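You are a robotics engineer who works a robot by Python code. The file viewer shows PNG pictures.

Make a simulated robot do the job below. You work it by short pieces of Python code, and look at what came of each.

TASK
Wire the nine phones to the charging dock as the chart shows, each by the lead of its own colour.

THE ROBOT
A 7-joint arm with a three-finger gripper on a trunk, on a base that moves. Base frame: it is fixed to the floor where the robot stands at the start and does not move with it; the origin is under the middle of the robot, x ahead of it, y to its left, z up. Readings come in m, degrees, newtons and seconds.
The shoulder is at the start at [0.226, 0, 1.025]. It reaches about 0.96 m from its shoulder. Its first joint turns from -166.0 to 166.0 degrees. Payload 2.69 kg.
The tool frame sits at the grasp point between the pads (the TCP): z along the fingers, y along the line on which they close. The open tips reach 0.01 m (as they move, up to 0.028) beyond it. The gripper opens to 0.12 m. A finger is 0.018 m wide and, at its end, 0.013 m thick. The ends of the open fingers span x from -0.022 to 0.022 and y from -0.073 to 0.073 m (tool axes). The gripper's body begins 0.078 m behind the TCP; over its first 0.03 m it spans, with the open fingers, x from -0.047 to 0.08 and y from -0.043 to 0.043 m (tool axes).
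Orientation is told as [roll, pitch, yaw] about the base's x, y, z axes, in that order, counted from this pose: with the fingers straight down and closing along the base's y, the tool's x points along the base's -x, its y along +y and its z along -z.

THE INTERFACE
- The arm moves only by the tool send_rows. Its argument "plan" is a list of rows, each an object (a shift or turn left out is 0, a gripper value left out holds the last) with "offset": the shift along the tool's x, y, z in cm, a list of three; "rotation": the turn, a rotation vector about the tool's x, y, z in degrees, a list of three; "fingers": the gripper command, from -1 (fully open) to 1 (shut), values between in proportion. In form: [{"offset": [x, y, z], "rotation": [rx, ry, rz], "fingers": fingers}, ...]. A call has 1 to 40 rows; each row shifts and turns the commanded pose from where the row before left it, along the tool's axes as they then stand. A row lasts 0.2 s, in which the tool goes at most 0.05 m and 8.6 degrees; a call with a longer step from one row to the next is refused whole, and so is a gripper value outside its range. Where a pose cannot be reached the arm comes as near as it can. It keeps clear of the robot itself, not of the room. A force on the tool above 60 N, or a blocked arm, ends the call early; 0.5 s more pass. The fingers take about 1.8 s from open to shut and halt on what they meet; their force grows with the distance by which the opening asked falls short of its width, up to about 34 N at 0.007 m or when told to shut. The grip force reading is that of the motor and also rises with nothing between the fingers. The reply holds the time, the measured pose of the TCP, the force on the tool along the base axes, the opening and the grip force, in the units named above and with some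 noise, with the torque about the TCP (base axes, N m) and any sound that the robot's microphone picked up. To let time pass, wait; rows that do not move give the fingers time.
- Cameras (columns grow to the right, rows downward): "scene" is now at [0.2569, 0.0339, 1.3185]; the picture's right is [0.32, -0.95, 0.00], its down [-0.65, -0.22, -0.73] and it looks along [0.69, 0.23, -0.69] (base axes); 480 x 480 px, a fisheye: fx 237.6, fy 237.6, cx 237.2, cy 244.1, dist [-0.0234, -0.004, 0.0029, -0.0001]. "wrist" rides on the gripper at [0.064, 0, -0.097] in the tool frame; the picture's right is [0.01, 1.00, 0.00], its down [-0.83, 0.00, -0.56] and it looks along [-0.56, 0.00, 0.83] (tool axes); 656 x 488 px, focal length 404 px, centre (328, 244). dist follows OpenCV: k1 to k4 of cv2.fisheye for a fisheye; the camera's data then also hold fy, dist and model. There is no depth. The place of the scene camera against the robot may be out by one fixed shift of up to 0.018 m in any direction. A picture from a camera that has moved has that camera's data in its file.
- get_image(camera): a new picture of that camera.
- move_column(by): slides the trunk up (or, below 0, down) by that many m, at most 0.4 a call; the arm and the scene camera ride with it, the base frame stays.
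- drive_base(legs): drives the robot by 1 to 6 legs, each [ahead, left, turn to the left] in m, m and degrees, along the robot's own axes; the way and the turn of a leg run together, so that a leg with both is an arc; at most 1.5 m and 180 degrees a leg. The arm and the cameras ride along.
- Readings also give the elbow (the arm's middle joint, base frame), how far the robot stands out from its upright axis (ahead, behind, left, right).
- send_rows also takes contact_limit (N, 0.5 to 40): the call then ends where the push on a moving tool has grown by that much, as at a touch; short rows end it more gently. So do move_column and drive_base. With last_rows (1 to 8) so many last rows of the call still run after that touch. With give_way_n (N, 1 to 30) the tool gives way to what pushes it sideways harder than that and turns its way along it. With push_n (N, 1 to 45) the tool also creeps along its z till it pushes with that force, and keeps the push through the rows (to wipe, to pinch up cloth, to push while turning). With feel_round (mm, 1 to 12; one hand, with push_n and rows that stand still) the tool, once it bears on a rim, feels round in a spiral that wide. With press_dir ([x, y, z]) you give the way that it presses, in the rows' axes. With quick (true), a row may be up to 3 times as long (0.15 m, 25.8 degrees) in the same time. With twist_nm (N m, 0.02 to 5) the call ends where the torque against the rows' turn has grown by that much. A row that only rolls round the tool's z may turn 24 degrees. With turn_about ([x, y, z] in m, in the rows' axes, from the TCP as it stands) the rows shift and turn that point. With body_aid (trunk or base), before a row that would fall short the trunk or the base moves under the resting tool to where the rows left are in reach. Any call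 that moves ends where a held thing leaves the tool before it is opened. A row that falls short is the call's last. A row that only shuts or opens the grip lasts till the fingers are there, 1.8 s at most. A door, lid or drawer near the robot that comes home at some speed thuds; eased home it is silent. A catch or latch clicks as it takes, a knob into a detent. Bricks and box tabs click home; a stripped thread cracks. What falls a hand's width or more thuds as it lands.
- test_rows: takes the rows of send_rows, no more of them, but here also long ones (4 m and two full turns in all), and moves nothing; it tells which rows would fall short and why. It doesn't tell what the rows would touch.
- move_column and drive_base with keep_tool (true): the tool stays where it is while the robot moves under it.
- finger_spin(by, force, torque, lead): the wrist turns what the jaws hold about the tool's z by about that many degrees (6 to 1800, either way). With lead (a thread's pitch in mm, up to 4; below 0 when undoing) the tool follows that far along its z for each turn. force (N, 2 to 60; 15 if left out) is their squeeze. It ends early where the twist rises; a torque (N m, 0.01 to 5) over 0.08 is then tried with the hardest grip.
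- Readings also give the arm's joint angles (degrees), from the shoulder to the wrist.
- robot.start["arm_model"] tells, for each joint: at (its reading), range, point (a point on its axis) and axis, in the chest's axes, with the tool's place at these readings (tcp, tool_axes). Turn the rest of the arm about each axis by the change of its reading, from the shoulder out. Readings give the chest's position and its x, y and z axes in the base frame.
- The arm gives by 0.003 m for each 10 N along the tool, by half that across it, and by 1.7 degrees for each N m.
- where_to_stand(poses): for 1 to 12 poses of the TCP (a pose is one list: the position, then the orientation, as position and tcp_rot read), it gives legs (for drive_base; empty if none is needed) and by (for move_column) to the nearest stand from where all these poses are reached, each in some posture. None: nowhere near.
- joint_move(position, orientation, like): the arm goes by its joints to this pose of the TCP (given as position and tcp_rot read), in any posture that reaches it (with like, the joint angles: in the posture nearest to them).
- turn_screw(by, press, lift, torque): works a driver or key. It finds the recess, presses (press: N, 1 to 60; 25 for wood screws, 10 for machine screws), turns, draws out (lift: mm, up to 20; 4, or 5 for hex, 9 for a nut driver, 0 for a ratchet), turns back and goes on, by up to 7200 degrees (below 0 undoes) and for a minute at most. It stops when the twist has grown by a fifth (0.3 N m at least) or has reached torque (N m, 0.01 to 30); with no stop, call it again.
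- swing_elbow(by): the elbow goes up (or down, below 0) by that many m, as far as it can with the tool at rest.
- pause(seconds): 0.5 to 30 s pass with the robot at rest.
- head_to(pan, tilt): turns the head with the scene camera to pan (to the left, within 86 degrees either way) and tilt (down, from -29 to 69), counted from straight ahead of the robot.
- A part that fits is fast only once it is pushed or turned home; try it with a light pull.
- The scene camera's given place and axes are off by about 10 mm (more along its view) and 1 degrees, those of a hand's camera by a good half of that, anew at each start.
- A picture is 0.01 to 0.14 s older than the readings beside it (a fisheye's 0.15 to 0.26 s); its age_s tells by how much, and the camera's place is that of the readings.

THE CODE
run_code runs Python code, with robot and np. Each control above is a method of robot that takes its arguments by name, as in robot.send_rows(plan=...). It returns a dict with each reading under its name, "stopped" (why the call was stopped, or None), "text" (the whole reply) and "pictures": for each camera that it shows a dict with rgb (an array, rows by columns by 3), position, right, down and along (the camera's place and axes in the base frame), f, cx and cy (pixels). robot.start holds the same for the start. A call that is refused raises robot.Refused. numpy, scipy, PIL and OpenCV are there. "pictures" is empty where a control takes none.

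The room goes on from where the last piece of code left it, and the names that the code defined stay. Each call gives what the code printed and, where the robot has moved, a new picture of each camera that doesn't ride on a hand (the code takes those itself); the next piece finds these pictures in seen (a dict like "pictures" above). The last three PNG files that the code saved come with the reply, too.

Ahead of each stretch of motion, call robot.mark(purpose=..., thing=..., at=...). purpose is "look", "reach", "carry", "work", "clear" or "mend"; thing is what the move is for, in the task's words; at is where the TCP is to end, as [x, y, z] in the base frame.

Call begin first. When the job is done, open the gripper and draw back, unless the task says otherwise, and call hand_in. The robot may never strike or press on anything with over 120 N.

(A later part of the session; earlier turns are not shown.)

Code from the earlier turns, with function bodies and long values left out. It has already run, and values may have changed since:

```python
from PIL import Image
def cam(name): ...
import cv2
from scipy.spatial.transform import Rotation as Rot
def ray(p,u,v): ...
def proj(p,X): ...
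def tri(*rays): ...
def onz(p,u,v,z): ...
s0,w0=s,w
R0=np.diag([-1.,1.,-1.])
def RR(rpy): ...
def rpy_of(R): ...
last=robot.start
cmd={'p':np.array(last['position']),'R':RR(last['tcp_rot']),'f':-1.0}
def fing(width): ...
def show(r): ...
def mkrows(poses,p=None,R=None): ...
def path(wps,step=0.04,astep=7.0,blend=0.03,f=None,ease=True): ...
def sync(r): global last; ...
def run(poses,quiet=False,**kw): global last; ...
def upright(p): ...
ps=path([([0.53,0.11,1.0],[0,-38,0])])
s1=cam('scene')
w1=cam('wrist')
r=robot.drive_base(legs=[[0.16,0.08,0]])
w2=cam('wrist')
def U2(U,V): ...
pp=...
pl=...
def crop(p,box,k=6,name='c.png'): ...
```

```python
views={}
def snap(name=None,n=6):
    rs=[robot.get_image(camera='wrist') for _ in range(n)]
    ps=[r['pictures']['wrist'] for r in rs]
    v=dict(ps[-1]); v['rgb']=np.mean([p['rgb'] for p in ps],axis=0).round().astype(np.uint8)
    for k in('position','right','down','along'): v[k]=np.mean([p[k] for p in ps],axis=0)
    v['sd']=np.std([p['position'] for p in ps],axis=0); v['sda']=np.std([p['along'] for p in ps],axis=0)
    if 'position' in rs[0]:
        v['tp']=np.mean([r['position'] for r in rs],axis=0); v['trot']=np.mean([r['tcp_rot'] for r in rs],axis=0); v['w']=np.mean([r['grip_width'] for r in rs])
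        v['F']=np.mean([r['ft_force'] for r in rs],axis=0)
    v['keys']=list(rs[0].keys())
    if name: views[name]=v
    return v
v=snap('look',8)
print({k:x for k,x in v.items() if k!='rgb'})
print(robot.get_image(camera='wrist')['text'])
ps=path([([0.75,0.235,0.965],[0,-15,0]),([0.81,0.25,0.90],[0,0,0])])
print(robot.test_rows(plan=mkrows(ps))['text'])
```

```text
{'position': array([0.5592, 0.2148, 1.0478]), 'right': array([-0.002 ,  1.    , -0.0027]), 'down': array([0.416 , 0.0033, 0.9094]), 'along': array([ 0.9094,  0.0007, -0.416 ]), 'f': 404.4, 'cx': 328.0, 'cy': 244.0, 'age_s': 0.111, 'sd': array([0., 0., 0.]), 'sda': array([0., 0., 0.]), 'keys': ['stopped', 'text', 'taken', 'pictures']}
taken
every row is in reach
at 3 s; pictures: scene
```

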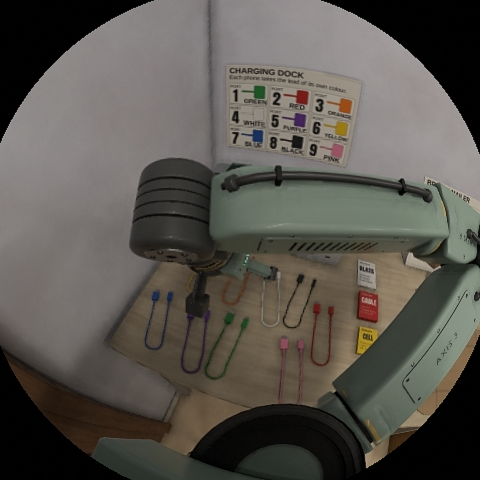

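```python
print(w1['position'],w2['position'],w2['along'])
log=[]
def snapl(name=None,n=6):
    v=snap(name,n); v['tp']=np.array(last['position']);v['trot']=np.array(last['tcp_rot']);v['w']=last['grip_width'];v['cp']=cmd['p'].copy();v['cR']=cmd['R'].copy()
    R=RR(v['trot']); log.append(v)
    print(name,'cam in tool(meas)',R.T@(v['position']-v['tp']),'cam in tool(cmd)',cmd['R'].T@(v['position']-cmd['p']),cmd['R'].T@v['along'],cmd['R'].T@v['right'])
    return v
def big(v,name='w.png',k=2): Image.fromarray(upright(v)).resize((656*k,488*k),Image.BICUBIC).save(name)
snapl('look')
robot.mark(purpose='reach',thing='orange lead, dock plug',at=[0.82,0.252,0.85])
run(path([([0.75,0.235,0.96],[0,-15,0])],f=fing(0.09)));v=snapl('a1');big(v,'w1.png')
run(path([([0.805,0.25,0.90],[0,0,0])],f=fing(0.034)));v=snapl('a2');big(v,'w2.png')
print(last['text'])
```

```text
[0.4017 0.1365 1.0494] [0.5592 0.2148 1.0478] [ 0.9094  0.0007 -0.416 ]
look cam in tool(meas) [ 0.0663 -0.0006 -0.0956] cam in tool(cmd) [ 0.0663 -0.0006 -0.0956] [-0.5566  0.0023  0.8308] [0.0046 1.     0.0003]
t 5.3 p [0.7482, 0.2338, 0.9618] rot [-0.1, -15.1, -0.1] F [0.0, 0.2, 0.6] T [-0.02, 0.0, 0.04] w 0.0903 0.0 stop None
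a1 cam in tool(meas) [ 0.0645  0.0001 -0.095 ] cam in tool(cmd) [ 0.0659 -0.0008 -0.0971] [-0.5569 -0.0006  0.8305] [0.0011 1.     0.0015]
t 6.5 p [0.8042, 0.2515, 0.9018] rot [-0.4, 0.2, -0.1] F [0.0, 0.4, 0.0] T [-0.03, 0.0, -0.01] w 0.0338 0.0 stop None
a2 cam in tool(meas) [ 0.0632 -0.0004 -0.0941] cam in tool(cmd) [ 0.0637  0.0019 -0.0961] [-0.5542 -0.0061  0.8323] [0.0003 1.     0.0075]
clock: 6.5
position: [0.8042, 0.2515, 0.9018]
tcp_rot: [-0.4, 0.2, -0.1]
ft_force: [0.0, 0.4, 0.0]
wrist_torque: [-0.03, 0.0, -0.01]
grip_width: 0.0338
grasp_force: 0.0
joint angles: [33.5, 97.6, -78.9, 110.4, 101.1, -98.1, 78.6]
elbow: [0.7004, -0.0887, 1.0794]
joints allow a turn about the tool's z of: [100.0, -250.0]
trunk travel left (down, up): [-0.602, 0.011]
robot x, y, heading: [0.1606, 0.0786, 0.2]
stands out: [0.694, 0.306, 0.306, 0.306]
chest position: [0.2848, 0.0791, 1.026]
chest axes: [[1.0, 0.0001, 0.0], [-0.0001, 1.0, -0.0002], [0.0, 0.0002, 1.0]]
head pan, tilt: [18.6, 43.5]
at 6 s; pictures: scene, w1.png, w2.png
```

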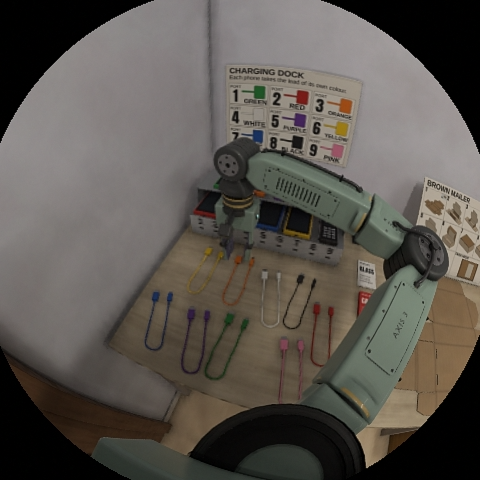

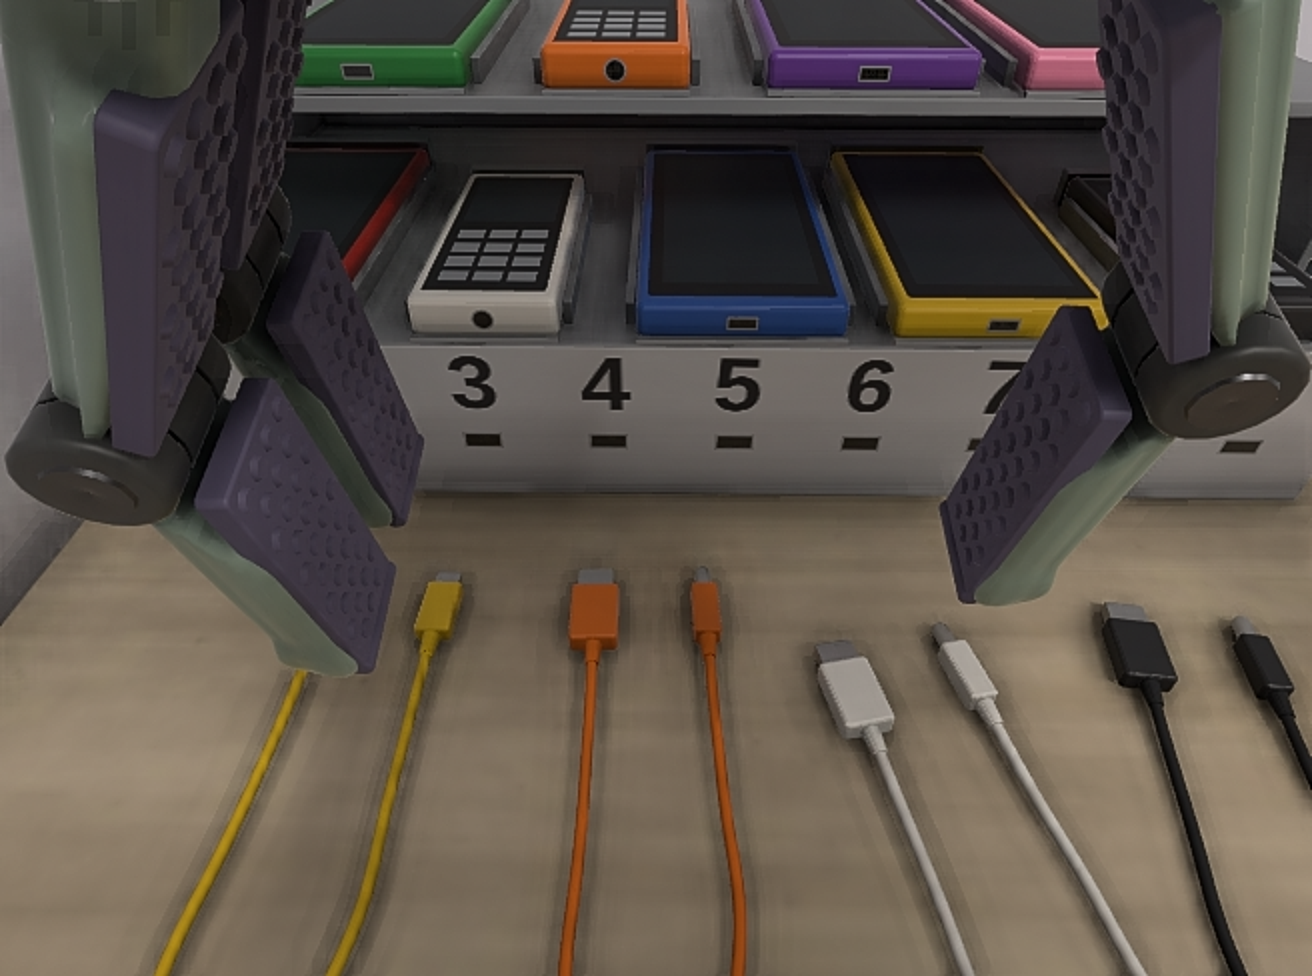

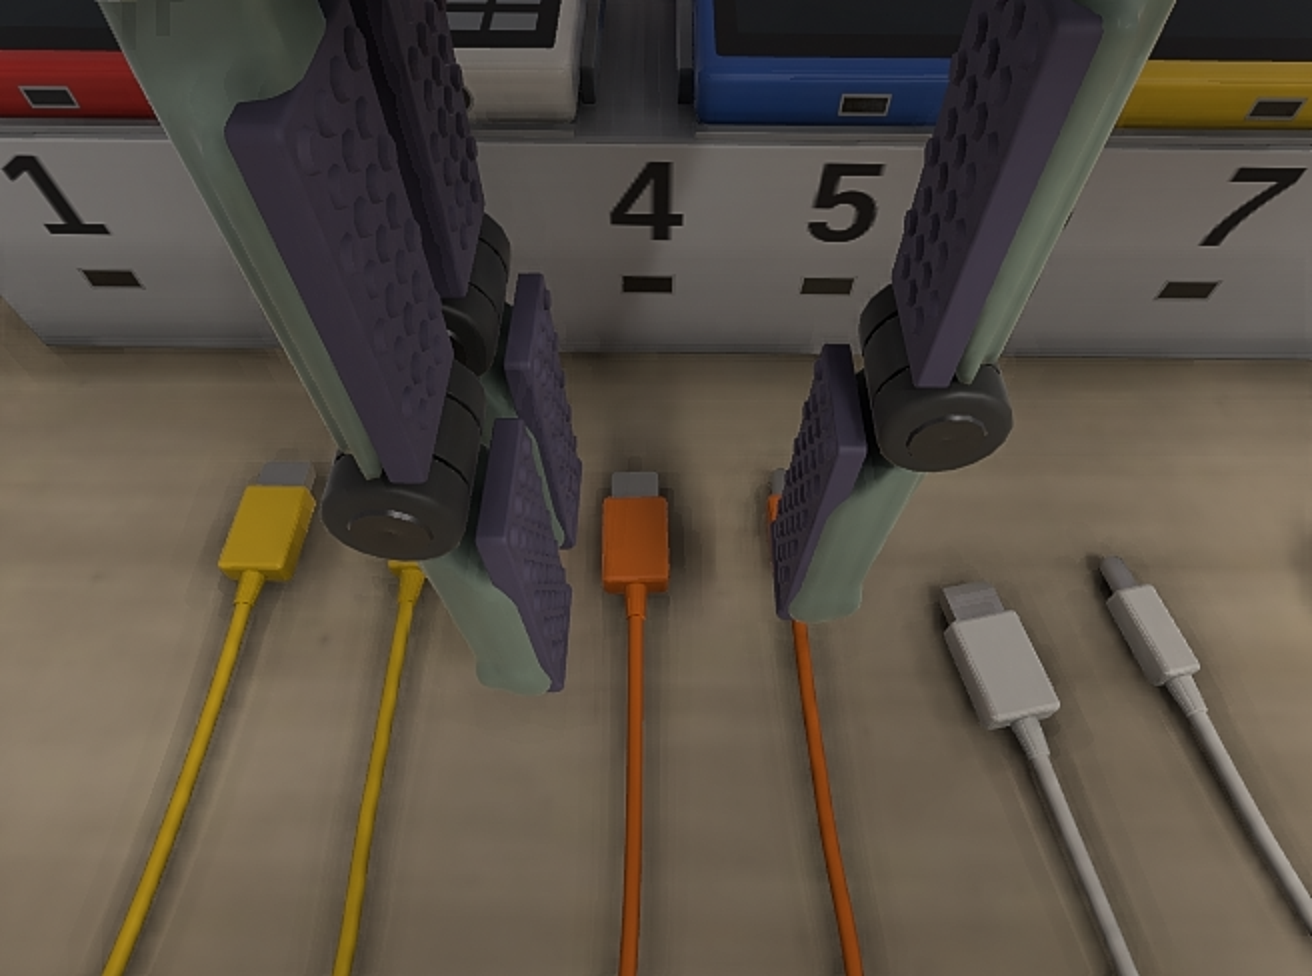

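```python
from scipy import ndimage as ndi
from scipy.optimize import least_squares
def blob(v,U,V,rx=16,ry=10):
    """dark blob centre near upright x2 coords -> raw continuous coords"""
    u,vv=U2(U,V); return blob_raw(v,u,vv,rx,ry)
def blob_raw(v,u,vv,rx=16,ry=10):
    g=v['rgb'].astype(float).mean(2)
    x0,y0=int(u)-rx,int(vv)-ry
    x0=max(x0,0);y0=max(y0,0)
    P=g[y0:y0+2*ry+1,x0:x0+2*rx+1]
    c=P[int(vv)-y0-1:int(vv)-y0+2,int(u)-x0-1:int(u)-x0+2].min()
    bg=np.percentile(P,70)
    m=P<(c+bg)/2
    lab,n=ndi.label(m); 
    d=ndi.distance_transform_edt(~m,return_indices=True)[1]; l=lab[d[0][int(vv)-y0,int(u)-x0],d[1][int(vv)-y0,int(u)-x0]]
    mm=lab==l; c=np.median(P[mm]); md=ndi.binary_dilation(mm,iterations=1)
    wt=np.clip((bg-P)/(bg-c),0,1)*md
    wt=np.clip((wt-.25)/.5,0,1)
    yy,xx=np.mgrid[:P.shape[0],:P.shape[1]]
    return np.array([x0+.5+(wt*xx).sum()/wt.sum(),y0+.5+(wt*yy).sum()/wt.sum()])
obs={}
def add(vn,k,U,V,rx=14,ry=8):
    b=blob(views[vn],U,V,rx,ry); obs[(vn,k)]=b
    e=b-np.array(U2(U,V))
    if np.abs(e).max()>1.5: print('far',vn,k,e)
for k,(a,b) in pp.items():
    if k in '23456789' or k in('white','blue','yellow','green','orange','purple','pink'): add('look',k,*b,rx=11,ry=5)
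add('look','1',290,563,9,5)
for k,uv in {'3':(483,440),'4':(608,441),'5':(734,442),'6':(860,443),'9':(1240,447),'white':(483,319),'blue':(742,323),'yellow':(1003,325),'orange':(615,69),'purple':(875,73),'green':(357,71)}.items(): add('a1',k,*uv,ry=6)
for k,uv in {'1':(111,278),'4':(647,284),'5':(827,286),'7':(1188,290),'red':(48,97),'blue':(864,104),'yellow':(1276,108)}.items(): add('a2',k,*uv,rx=20)
def marks(v,pts,name,k=2,box=None):
    im=Image.fromarray(upright(v))
    box=box or (0,0,656,488)
    im=np.array(im.crop(box).resize(((box[2]-box[0])*k,(box[3]-box[1])*k),Image.BICUBIC))
    for q in pts:
        x,y=(656-q[0]-box[0])*k-.5,(488-q[1]-box[1])*k-.5
        cv2.drawMarker(im,(int(round(x)),int(round(y))),(0,255,255),cv2.MARKER_CROSS,7,1)
    Image.fromarray(im).save(name)
marks(views['a1'],[b for (n,k),b in obs.items() if n=='a1'],'w1.png')
for k in sorted({k for _,k in obs}):
    rs=[ray(views[n],*b) for (n,kk),b in obs.items() if kk==k]
    if len(rs)>1: print(k,*tri(*rs))
```

```text
1 [0.9069 0.3958 0.8471] [0.3, 0.3]
3 [0.9063 0.3001 0.8467] [0.0, 0.0]
4 [0.909  0.2527 0.8441] [0.3, 0.4, 0.6]
5 [0.9091 0.2039 0.8438] [0.2, 0.3, 0.3]
6 [0.9057 0.1558 0.8456] [0.0, 0.0]
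7 [0.9074 0.1068 0.8442] [0.3, 0.3]
9 [0.904  0.011  0.8453] [0.5, 0.5]
blue [0.9143 0.2038 0.8927] [0.4, 0.4, 0.4]
green [0.9661 0.3374 0.9612] [0.0, 0.0]
orange [0.9772 0.2488 0.9588] [0.1, 0.1]
purple [0.9723 0.1572 0.9587] [0.2, 0.2]
white [0.911  0.2942 0.8956] [0.1, 0.1]
yellow [0.9121 0.1125 0.8932] [0.2, 0.2, 0.3]
at 6 s; pictures: w1.png
```

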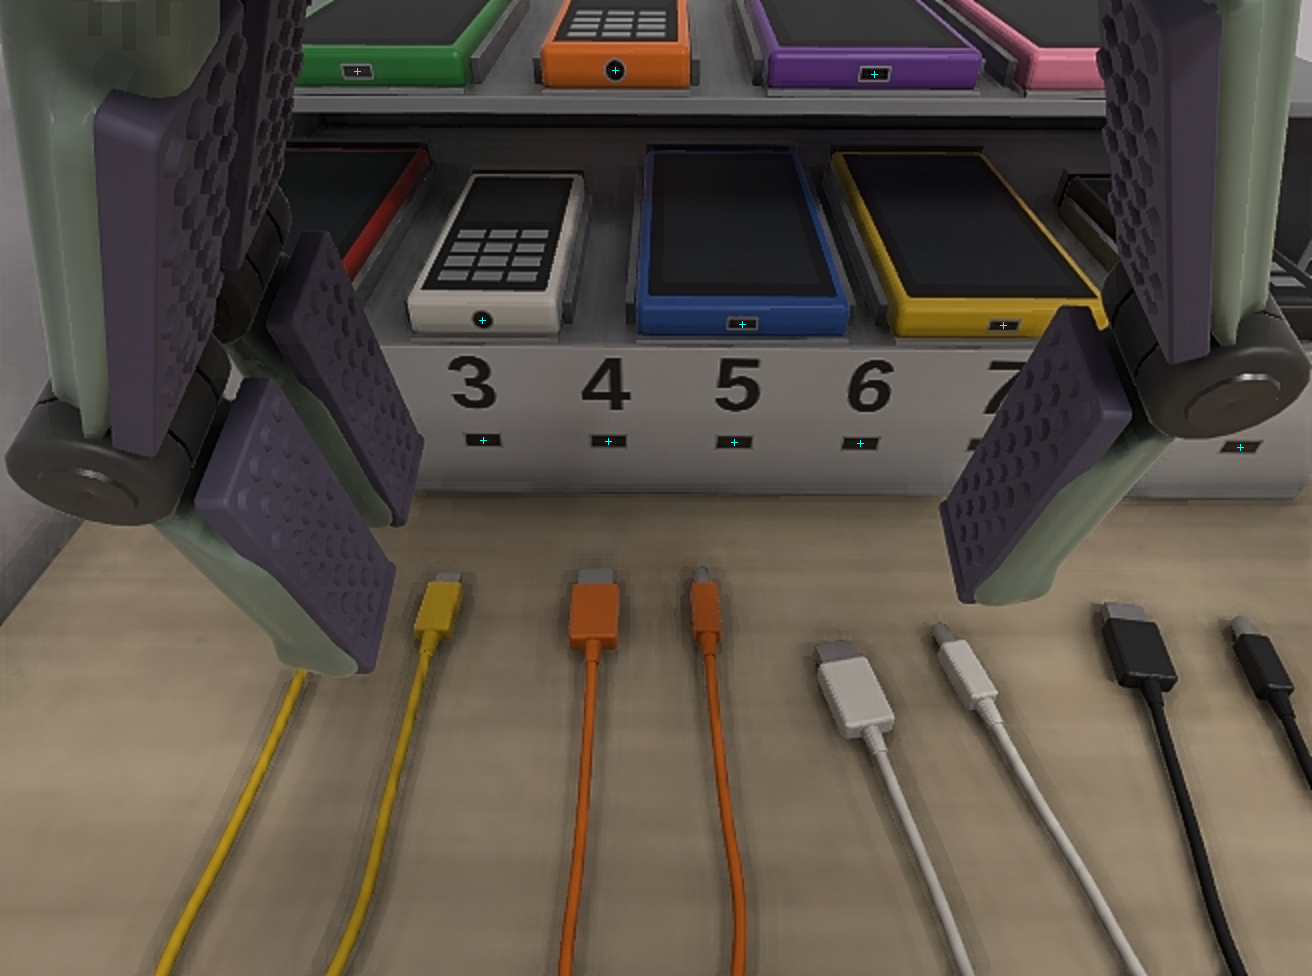

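```python
cal=np.zeros(8)  # dt(3, cam axes), drot(3 rad), df, k1
def camT(v,c=None,dv=None):
    c=cal if c is None else c
    C=np.array([v['right'],v['down'],v['along']]).T
    u_,_,vt=np.linalg.svd(C);C=u_@vt
    o=v['position']+C@c[:3]; C=C@Rot.from_rotvec(c[3:6]).as_matrix()
    if dv is not None: o=o+dv[:3]; C=Rot.from_rotvec(dv[3:]).as_matrix()@C
    return o,C
def P(v,X,c=None,dv=None):
    c=cal if c is None else c
    o,C=camT(v,c,dv); q=(np.atleast_2d(X)-o)@C; n=q[:,:2]/q[:,2:]
    n=n*(1+c[7]*(n**2).sum(1,keepdims=True))
    out=n*404.4*(1+c[6])+[328,244]
    return out[0] if np.ndim(X)==1 else out
def RAY(v,uv,c=None,dv=None):
    c=cal if c is None else c
    o,C=camT(v,c,dv); m=(np.array(uv,float)-[328,244])/(404.4*(1+c[6]));n=m.copy()
    for _ in range(6): n=m/(1+c[7]*(n@n))
    d=C@np.r_[n,1];return o,d/np.linalg.norm(d)
def HIT(v,uv,ax,val,dv=None):
    o,d=RAY(v,uv,dv=dv);return o+d*(val-o[ax])/d[ax]
PH=['red','white','blue','yellow','black','green','orange','purple','pink']
def world(x):
    x0,y0,z0,pit,yaw,xl,zl,xu,zu=x[:9]
    W={}
    for i in range(9): 
        dy=-(i-4)*pit; W[str(i+1)]=np.array([x0-yaw*dy,y0+dy,z0])
    for j,k in enumerate(PH):
        y=x[9+j]; W[k]=np.array([(xl if j<5 else xu)-yaw*(y-y0),y,(zl if j<5 else zu)+x[18]*(k in('white','black','orange'))])
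    return W
wx0=np.array([.907,.204,.845,.048,0,.912,.893,.97,.96,.385,.294,.204,.1125,.02,.337,.249,.157,.067,.001])
def BA(posn=0.0,intr=1e-4,verbose=True):
    global cal,wx,W,DV
    names=sorted({n for n,_ in obs})
    def res(x):
        c=x[:8];Wd=world(x[8:27]);r=[]
        dv={n:x[27+6*i:33+6*i] for i,n in enumerate(names)} if posn else {}
        for n in names:
            ks=[k for (m,k) in obs if m==n]
            r+=list(((P(views[n],np.array([Wd[k] for k in ks]),c,dv.get(n))-np.array([obs[(n,k)] for k in ks]))/0.2).ravel())
        r+=list(c[:3]/.004)+list(c[3:6]/.01)+[c[6]/intr,c[7]/intr]+list((x[8:27]-wx0)/.05)
        for n in dv: r+=list(dv[n][:3]/posn)+list(dv[n][3:]/(posn*2))
        return np.array(r)
    x=np.r_[cal,wx0,np.zeros(6*len(names) if posn else 0)]
    sol=least_squares(res,x,x_scale=1e-3,loss='soft_l1',f_scale=2);x=sol.x
    cal=x[:8];wx=x[8:27];W=world(wx)
    DV={n:x[27+6*i:33+6*i] for i,n in enumerate(names)} if posn else {}
    if verbose:
        sd=np.sqrt(np.diag(np.linalg.inv(sol.jac.T@sol.jac)))
        print('rms px',np.sqrt(np.mean(res(x)[:2*len(obs)]**2))*.2,'cost',sol.cost);print('cal',cal,'\n sd',sd[:8]);print('wx',wx,'\n sd',sd[8:27])
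        for n in DV: print(n,DV[n]*1000)
BA();BA(intr=.02);BA(posn=.001)
BA(verbose=False)
crop(views['a2'],(280,215,360,325),10,'c1.png');crop(views['a2'],(460,265,620,390),8,'c2.png');crop(views['a1'],(190,270,380,345),8,'c3.png')
```

```text
rms px 0.19619949169304318 cost 29.813856805359382
cal [-0.0018 -0.0064  0.0023 -0.0021  0.0113 -0.0091  0.      0.    ] 
 sd [0.004  0.0016 0.0024 0.0077 0.0009 0.001  0.0001 0.0001]
wx [0.9014 0.2064 0.8423 0.0476 0.0019 0.9054 0.8905 0.963  0.9551 0.385  0.2956 0.2065 0.1171 0.02   0.3403 0.2511 0.1618 0.0728 0.0007] 
 sd [0.0016 0.004  0.0027 0.0002 0.0014 0.0019 0.0028 0.0034 0.0033 0.004  0.004  0.004  0.004  0.05   0.0041 0.004  0.004  0.0041 0.0001]
rms px 0.1889586069715579 cost 27.485147074102585
cal [-0.0008 -0.0042  0.0013  0.0014  0.0117 -0.0093  0.0082  0.0021] 
 sd [0.0039 0.0019 0.0024 0.0077 0.0009 0.001  0.004  0.0018]
wx [0.9028 0.2076 0.8427 0.0474 0.0021 0.907  0.8908 0.9643 0.955  0.3859 0.2966 0.2077 0.1185 0.02   0.3411 0.2522 0.1632 0.0746 0.0007] 
 sd [0.0017 0.0039 0.0026 0.0002 0.0014 0.002  0.0027 0.0033 0.0033 0.0039 0.0039 0.0039 0.0039 0.05   0.004  0.0039 0.0039 0.0041 0.0001]
rms px 0.10120248492693025 cost 9.884030257728496
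cal [-0.0003  0.0001 -0.0002  0.0001  0.0108 -0.0086  0.     -0.    ] 
 sd [0.0039 0.0037 0.0032 0.0082 0.0035 0.0031 0.0001 0.0001]
wx [0.9082 0.2073 0.8448 0.0485 0.0008 0.9118 0.8942 0.9722 0.9594 0.389  0.2982 0.2074 0.1167 0.02   0.3442 0.253  0.1618 0.0706 0.0006] 
 sd [0.0048 0.0041 0.0034 0.0006 0.0046 0.0048 0.0036 0.006  0.0044 0.0045 0.0042 0.0041 0.0044 0.05   0.0044 0.0042 0.0043 0.0048 0.0001]
a1 [ 0.2293  0.2891 -0.1297 -0.5015 -0.0329 -0.0036]
a2 [-0.0835 -0.314   0.0901  1.3971  0.4415  1.1533]
look [-0.1461  0.0086  0.0393 -0.189  -0.4005 -1.0493]
at 6 s; pictures: c1.png, c2.png, c3.png
```

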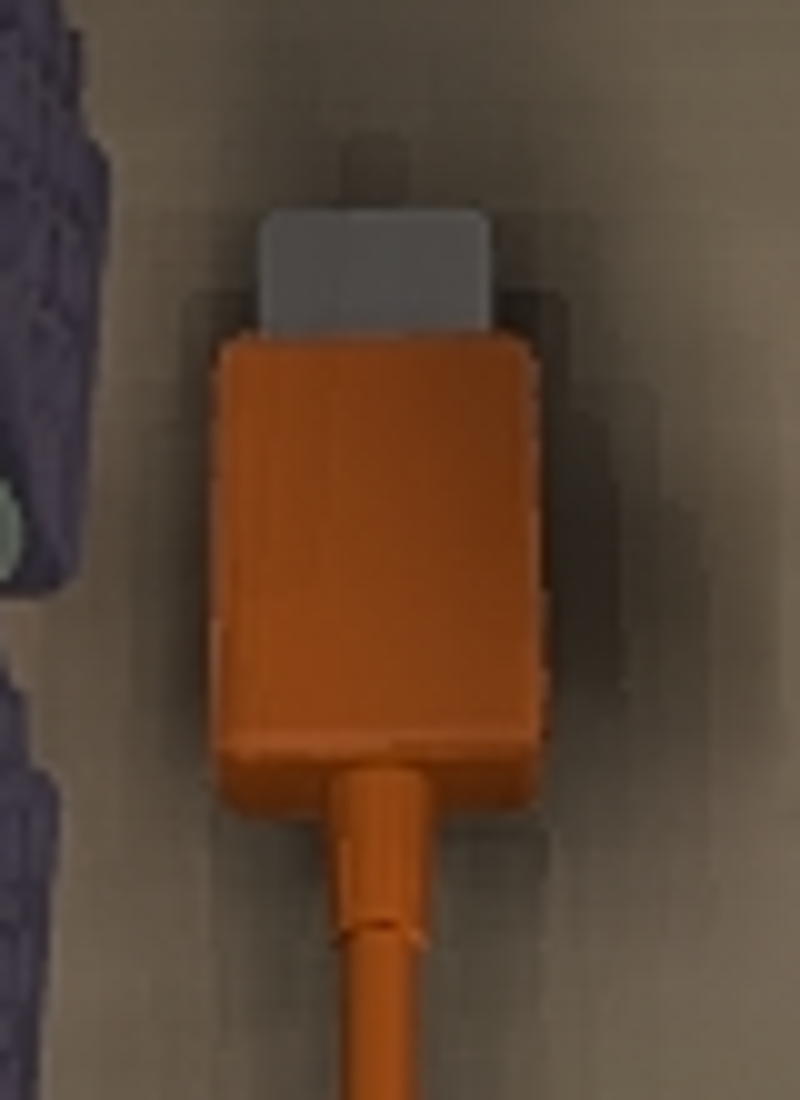

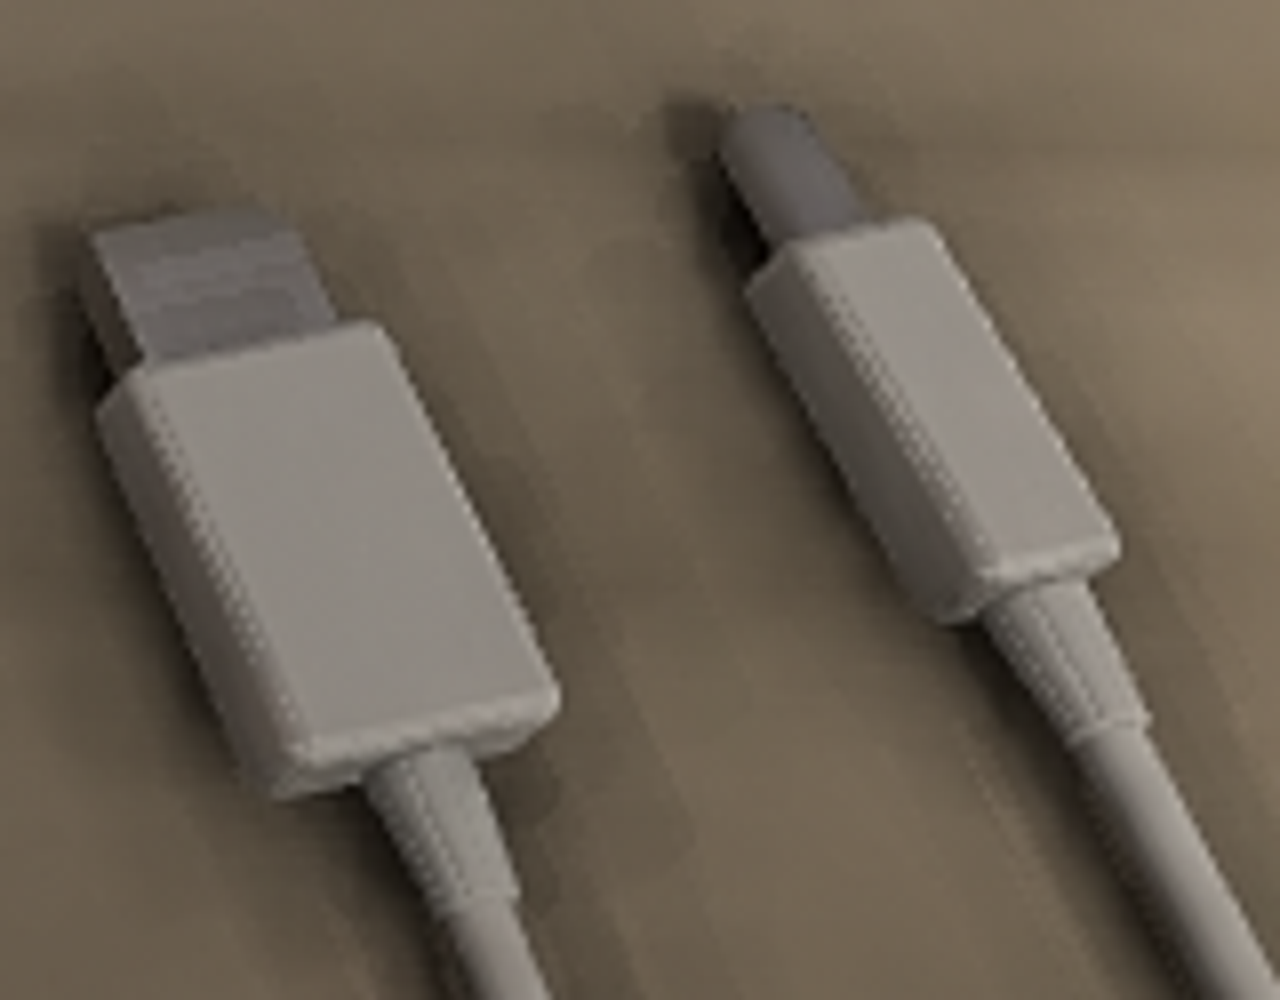

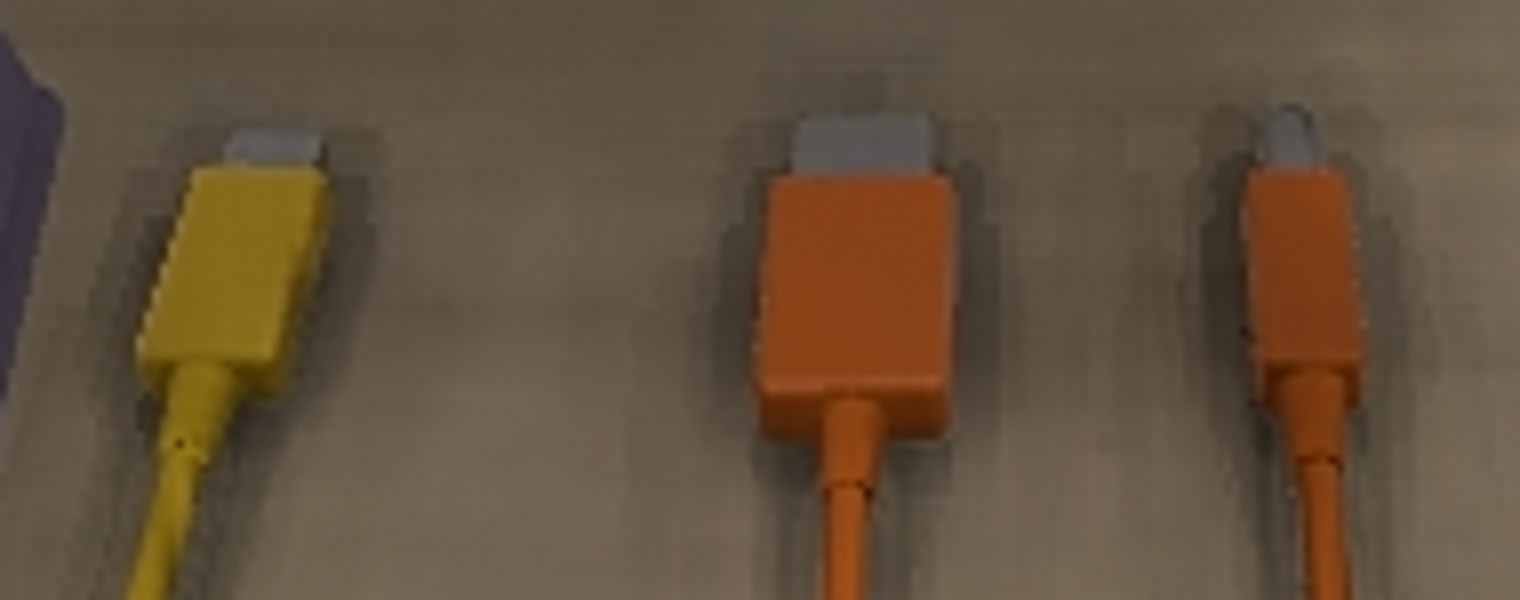

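```python
def cp(box,k,X,Y): return np.array([656-(box[0]+(X+.5)/k),488-(box[1]+(Y+.5)/k)])
b2=(280,215);b1=(190,270)
for n,a,b in [('FL',(217,335),(767,175)),('FR',(535,335),(953,175)),('RL',(211,750),(756,385)),('RR',(548,745),(950,385)),('bRL',(214,817),(760,441)),('bRR',(542,815),(947,441)),('mL',(260,208),(797,113)),('mR',(492,208),(932,113))]:
    print(n,*tri(RAY(views['a2'],cp(b2,10,*a)),RAY(views['a1'],cp(b1,8,*b))))
def crop(p,box,k=6,name='c.png',gain=1.0):
    im=Image.fromarray(np.clip(upright(p).astype(float)*gain,0,255).astype(np.uint8)).crop(box); im=im.resize((im.width*k,im.height*k),Image.BICUBIC); im.save(name); return im
crop(views['look'],(90,185,180,330),8,'c1.png',1.6);crop(views['look'],(510,220,600,300),8,'c2.png',1.6);crop(views['a2'],(230,220,440,355),7,'c3.png',1.7)
```

```text
FL [0.8469 0.2641 0.8222] [0.0, 0.0]
FR [0.8475 0.2481 0.8218] [0.2, 0.2]
RL [0.8236 0.2629 0.8229] [0.3, 0.3]
RR [0.8247 0.2473 0.8218] [0.2, 0.2]
bRL [0.824  0.2632 0.815 ] [0.3, 0.3]
bRR [0.8244 0.2476 0.8149] [0.1, 0.1]
mL [0.8559 0.2624 0.8205] [0.1, 0.1]
mR [0.8562 0.2504 0.8203] [0.1, 0.1]
at 6 s; pictures: c1.png, c2.png, c3.png
```

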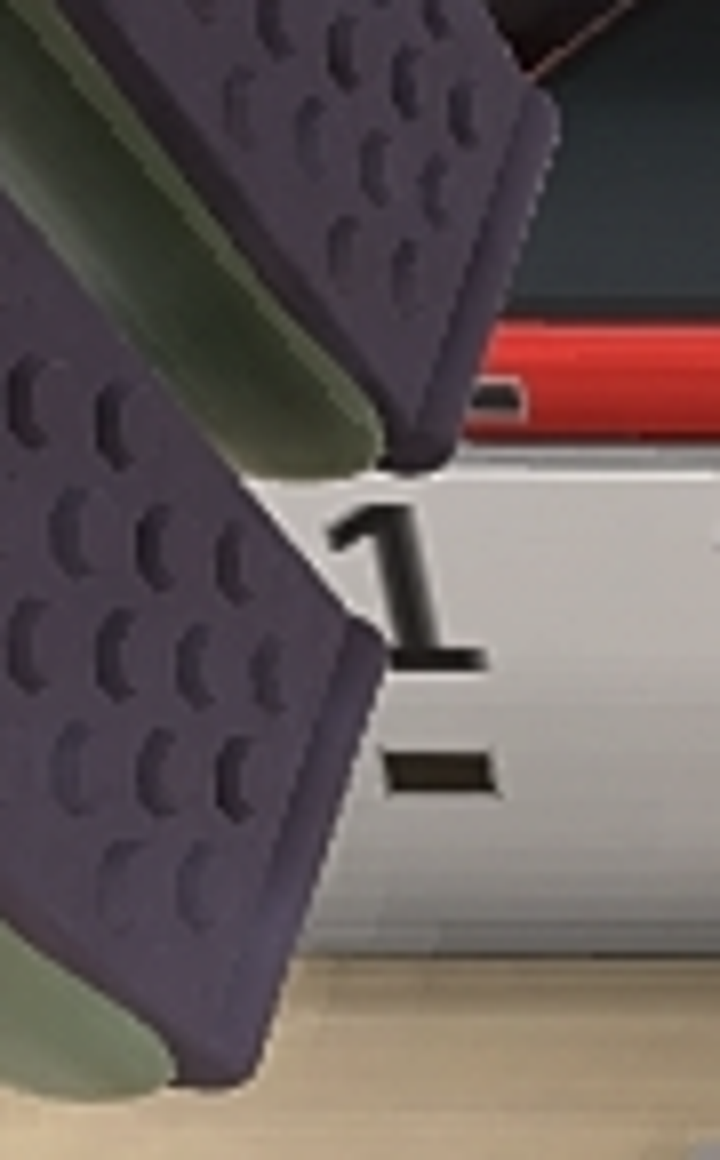

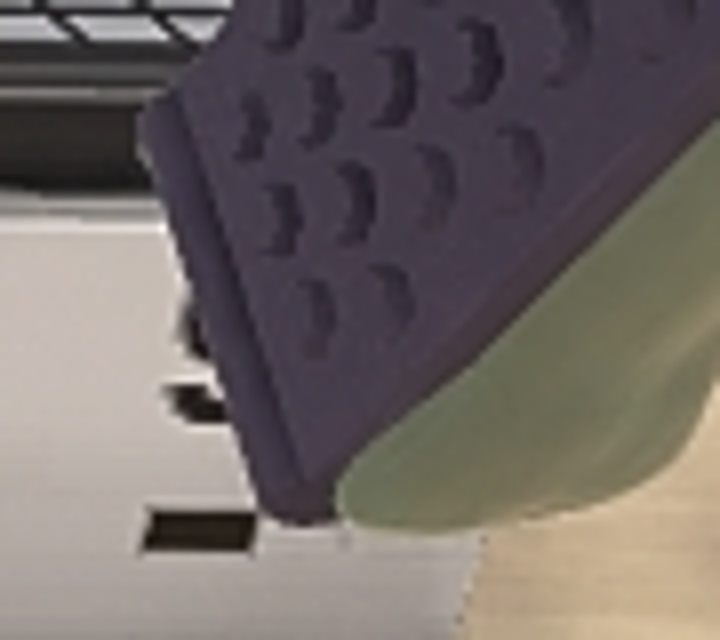

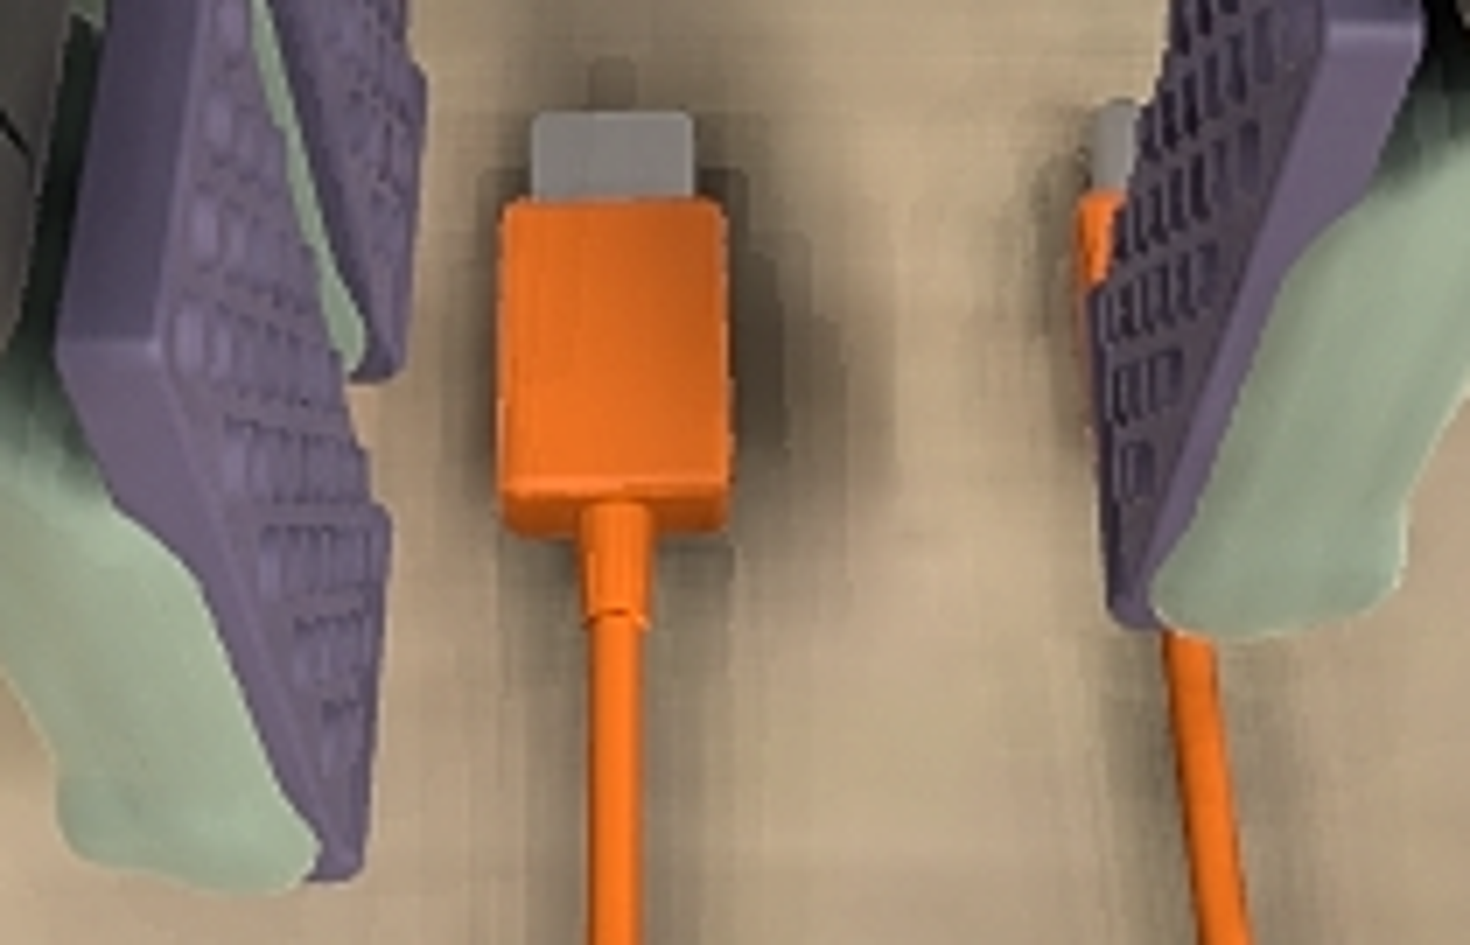

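```python
al=np.array([-0.5560,0.0024,0.8312]);al/=np.linalg.norm(al);ri=np.array([0.0047,1,0.0003]);ri-=al*(ri@al);ri/=np.linalg.norm(ri)
TV={'position':np.array([0.0643,-0.0003,-0.0965]),'right':ri,'along':al,'down':np.cross(al,ri)}
fo=[cp((90,185),8,560,110),cp((90,185),8,455,455),cp((90,185),8,388,645),cp((90,185),8,258,1070),cp((510,220),8,140,125),cp((510,220),8,258,510)]
fc=[cp((230,220),7,*q) for q in [(428,80),(403,372),(392,515),(362,875),(1087,295),(1110,620)]]
def fpts(hw,z,a): return np.array([[-.013-a,hw,z],[-.013+a,hw,z],[.013-a,hw,z],[.013+a,hw,z],[-a,-hw,z],[a,-hw,z]])
def fres(c,y):
    a,lip,z0,z1=y
    return np.r_[((P(TV,fpts(.06-lip,z0,a),c)-fo)/1.0).ravel(),((P(TV,fpts(.0169-lip,z1,a),c)-fc)/1.0).ravel(),(a-.008)/.001,(lip-.0003)/.0006,(z0-.0095)/.0007,(z1-.027)/.001]
sol=least_squares(lambda x:np.r_[fres(np.r_[x[:6],0,0],x[6:]),x[:3]/.005,x[3:6]/.01],np.r_[np.zeros(6),.008,0,.01,.027],x_scale=1e-3)
print(sol.x,'\n',np.sqrt(np.diag(np.linalg.inv(sol.jac.T@sol.jac))),'\n',sol.fun)
```

```text
[ 0.0027 -0.0016 -0.0008  0.0003  0.0041 -0.0095  0.0088 -0.0003  0.0093  0.0274] 
 [0.0011 0.0011 0.0007 0.008  0.0071 0.0021 0.0001 0.0002 0.0006 0.0007] 
 [-0.093  -0.305   0.5109 -0.2169 -0.5299  0.542   0.5336 -0.6066  0.3813  0.3447 -0.3132 -0.4267  0.011  -0.2538 -0.2806  0.6391 -0.1197 -0.4933
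 -0.3696  0.7051  0.1732 -0.5071  0.0896  0.5894  0.7964 -1.0028 -0.2589  0.36    0.5327 -0.3284 -0.1606  0.0339  0.4068 -0.9499]
at 6 s; pictures: none, as the robot has not moved
```

```python
fy=np.array([.0088,0,.0093,.0274])
def BA(posn=0.0004,rotn=0.001,intr=1e-4,verbose=True):
    global cal,wx,W,DV,fy
    names=sorted({n for n,_ in obs})
    KS={n:[k for (m,k) in obs if m==n] for n in names}; OB={n:np.array([obs[(n,k)] for k in KS[n]]) for n in names}
    def res(x):
        c=x[:8];Wd=world(x[8:27]);r=[]
        dv={n:x[31+6*i:37+6*i] for i,n in enumerate(names)}
        for n in names:
            r+=list(((P(views[n],np.array([Wd[k] for k in KS[n]]),c,dv[n])-OB[n])/0.15).ravel())
        r+=list(c[:3]/.004)+list(c[3:6]/.01)+[c[6]/intr,c[7]/intr]+list((x[8:27]-wx0)/.05)+list(fres(c,x[27:31]))
        for n in dv: r+=list(dv[n][:3]/posn)+list(dv[n][3:]/rotn)
        return np.array(r)
    x=np.r_[cal,wx,fy,np.concatenate([DV.get(n,np.zeros(6)) for n in names])]
    sol=least_squares(res,x,x_scale=1e-3,loss='soft_l1',f_scale=2);x=sol.x
    cal=x[:8];wx=x[8:27];W=world(wx);fy=x[27:31]
    DV={n:x[31+6*i:37+6*i] for i,n in enumerate(names)}
    if verbose:
        sd=np.sqrt(np.diag(np.linalg.inv(sol.jac.T@sol.jac)))
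        print('rms px',np.sqrt(np.mean(res(x)[:2*len(obs)]**2))*.15,'cost',sol.cost);print('cal',cal,'\n sd',sd[:8]);print('wx',wx,'\n sd',sd[8:27],'\nfy',fy)
        if verbose>1:
            for n in DV: print(n,DV[n]*1000)
BA(verbose=2);BA(intr=.02,verbose=2);BA(verbose=False)
for n,a,b in [('FL',(217,335),(767,175)),('FR',(535,335),(953,175)),('RL',(211,750),(756,385)),('RR',(548,745),(950,385)),('bRL',(214,817),(760,441)),('bRR',(542,815),(947,441)),('mL',(260,208),(797,113)),('mR',(492,208),(932,113))]:
    print(n,*tri(RAY(views['a2'],cp(b2,10,*a),dv=DV['a2']),RAY(views['a1'],cp(b1,8,*b),dv=DV['a1'])))
```

```text
rms px 0.10446634336669072 cost 21.019806252857926
cal [ 0.0015 -0.0021 -0.0006 -0.0029  0.0118 -0.0094  0.     -0.    ] 
 sd [0.0002 0.0006 0.0007 0.004  0.0016 0.0013 0.0001 0.0001]
wx [0.9057 0.2095 0.8451 0.0482 0.002  0.9093 0.8943 0.969  0.9593 0.3903 0.3    0.2097 0.1193 0.02   0.3458 0.2551 0.1644 0.0736 0.0006] 
 sd [0.0009 0.0004 0.0011 0.0002 0.002  0.0009 0.0011 0.0019 0.0013 0.0007 0.0005 0.0004 0.0006 0.05   0.0008 0.0005 0.0006 0.0009 0.0001] 
fy [ 0.0088 -0.0002  0.0094  0.0273]
a1 [ 0.1982  0.2199 -0.1102 -0.3989  0.0033  0.155 ]
a2 [-0.1055 -0.1622  0.0006  0.7729  0.3037  0.776 ]
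look [-0.088  -0.0569  0.1096  0.1347 -0.3996 -0.9294]
rms px 0.10385905300672008 cost 20.777856829000612
cal [ 0.0015 -0.0021 -0.001  -0.0028  0.0119 -0.0095  0.0034  0.0002] 
 sd [0.0002 0.0006 0.0009 0.004  0.0016 0.0013 0.0049 0.0013]
wx [0.9053 0.2096 0.8454 0.0481 0.0021 0.9089 0.8944 0.9684 0.9591 0.3898 0.2998 0.2098 0.1198 0.02   0.3455 0.255  0.1647 0.0742 0.0006] 
 sd [0.0011 0.0004 0.0012 0.0003 0.002  0.0012 0.0011 0.0021 0.0013 0.001  0.0006 0.0004 0.0009 0.05   0.001  0.0005 0.0008 0.0013 0.0001] 
fy [ 0.0088 -0.0002  0.0094  0.0273]
a1 [ 0.2244  0.2327 -0.0808 -0.4437  0.076   0.1304]
a2 [-0.114  -0.2006 -0.0102  0.7313  0.2361  0.7734]
look [-0.1037 -0.0327  0.0911  0.1829 -0.4015 -0.8501]
FL [0.8503 0.2679 0.8249] [0.1, 0.1]
FR [0.8507 0.2518 0.8247] [0.0, 0.0]
RL [0.8266 0.2668 0.8256] [0.1, 0.1]
RR [0.8276 0.251  0.8247] [0.1, 0.1]
bRL [0.8271 0.267  0.8177] [0.1, 0.1]
bRR [0.8274 0.2513 0.8177] [0.1, 0.1]
mL [0.8593 0.2662 0.8233] [0.1, 0.1]
mR [0.8595 0.2541 0.8233] [0.1, 0.1]
at 6 s; pictures: none, as the robot has not moved
```

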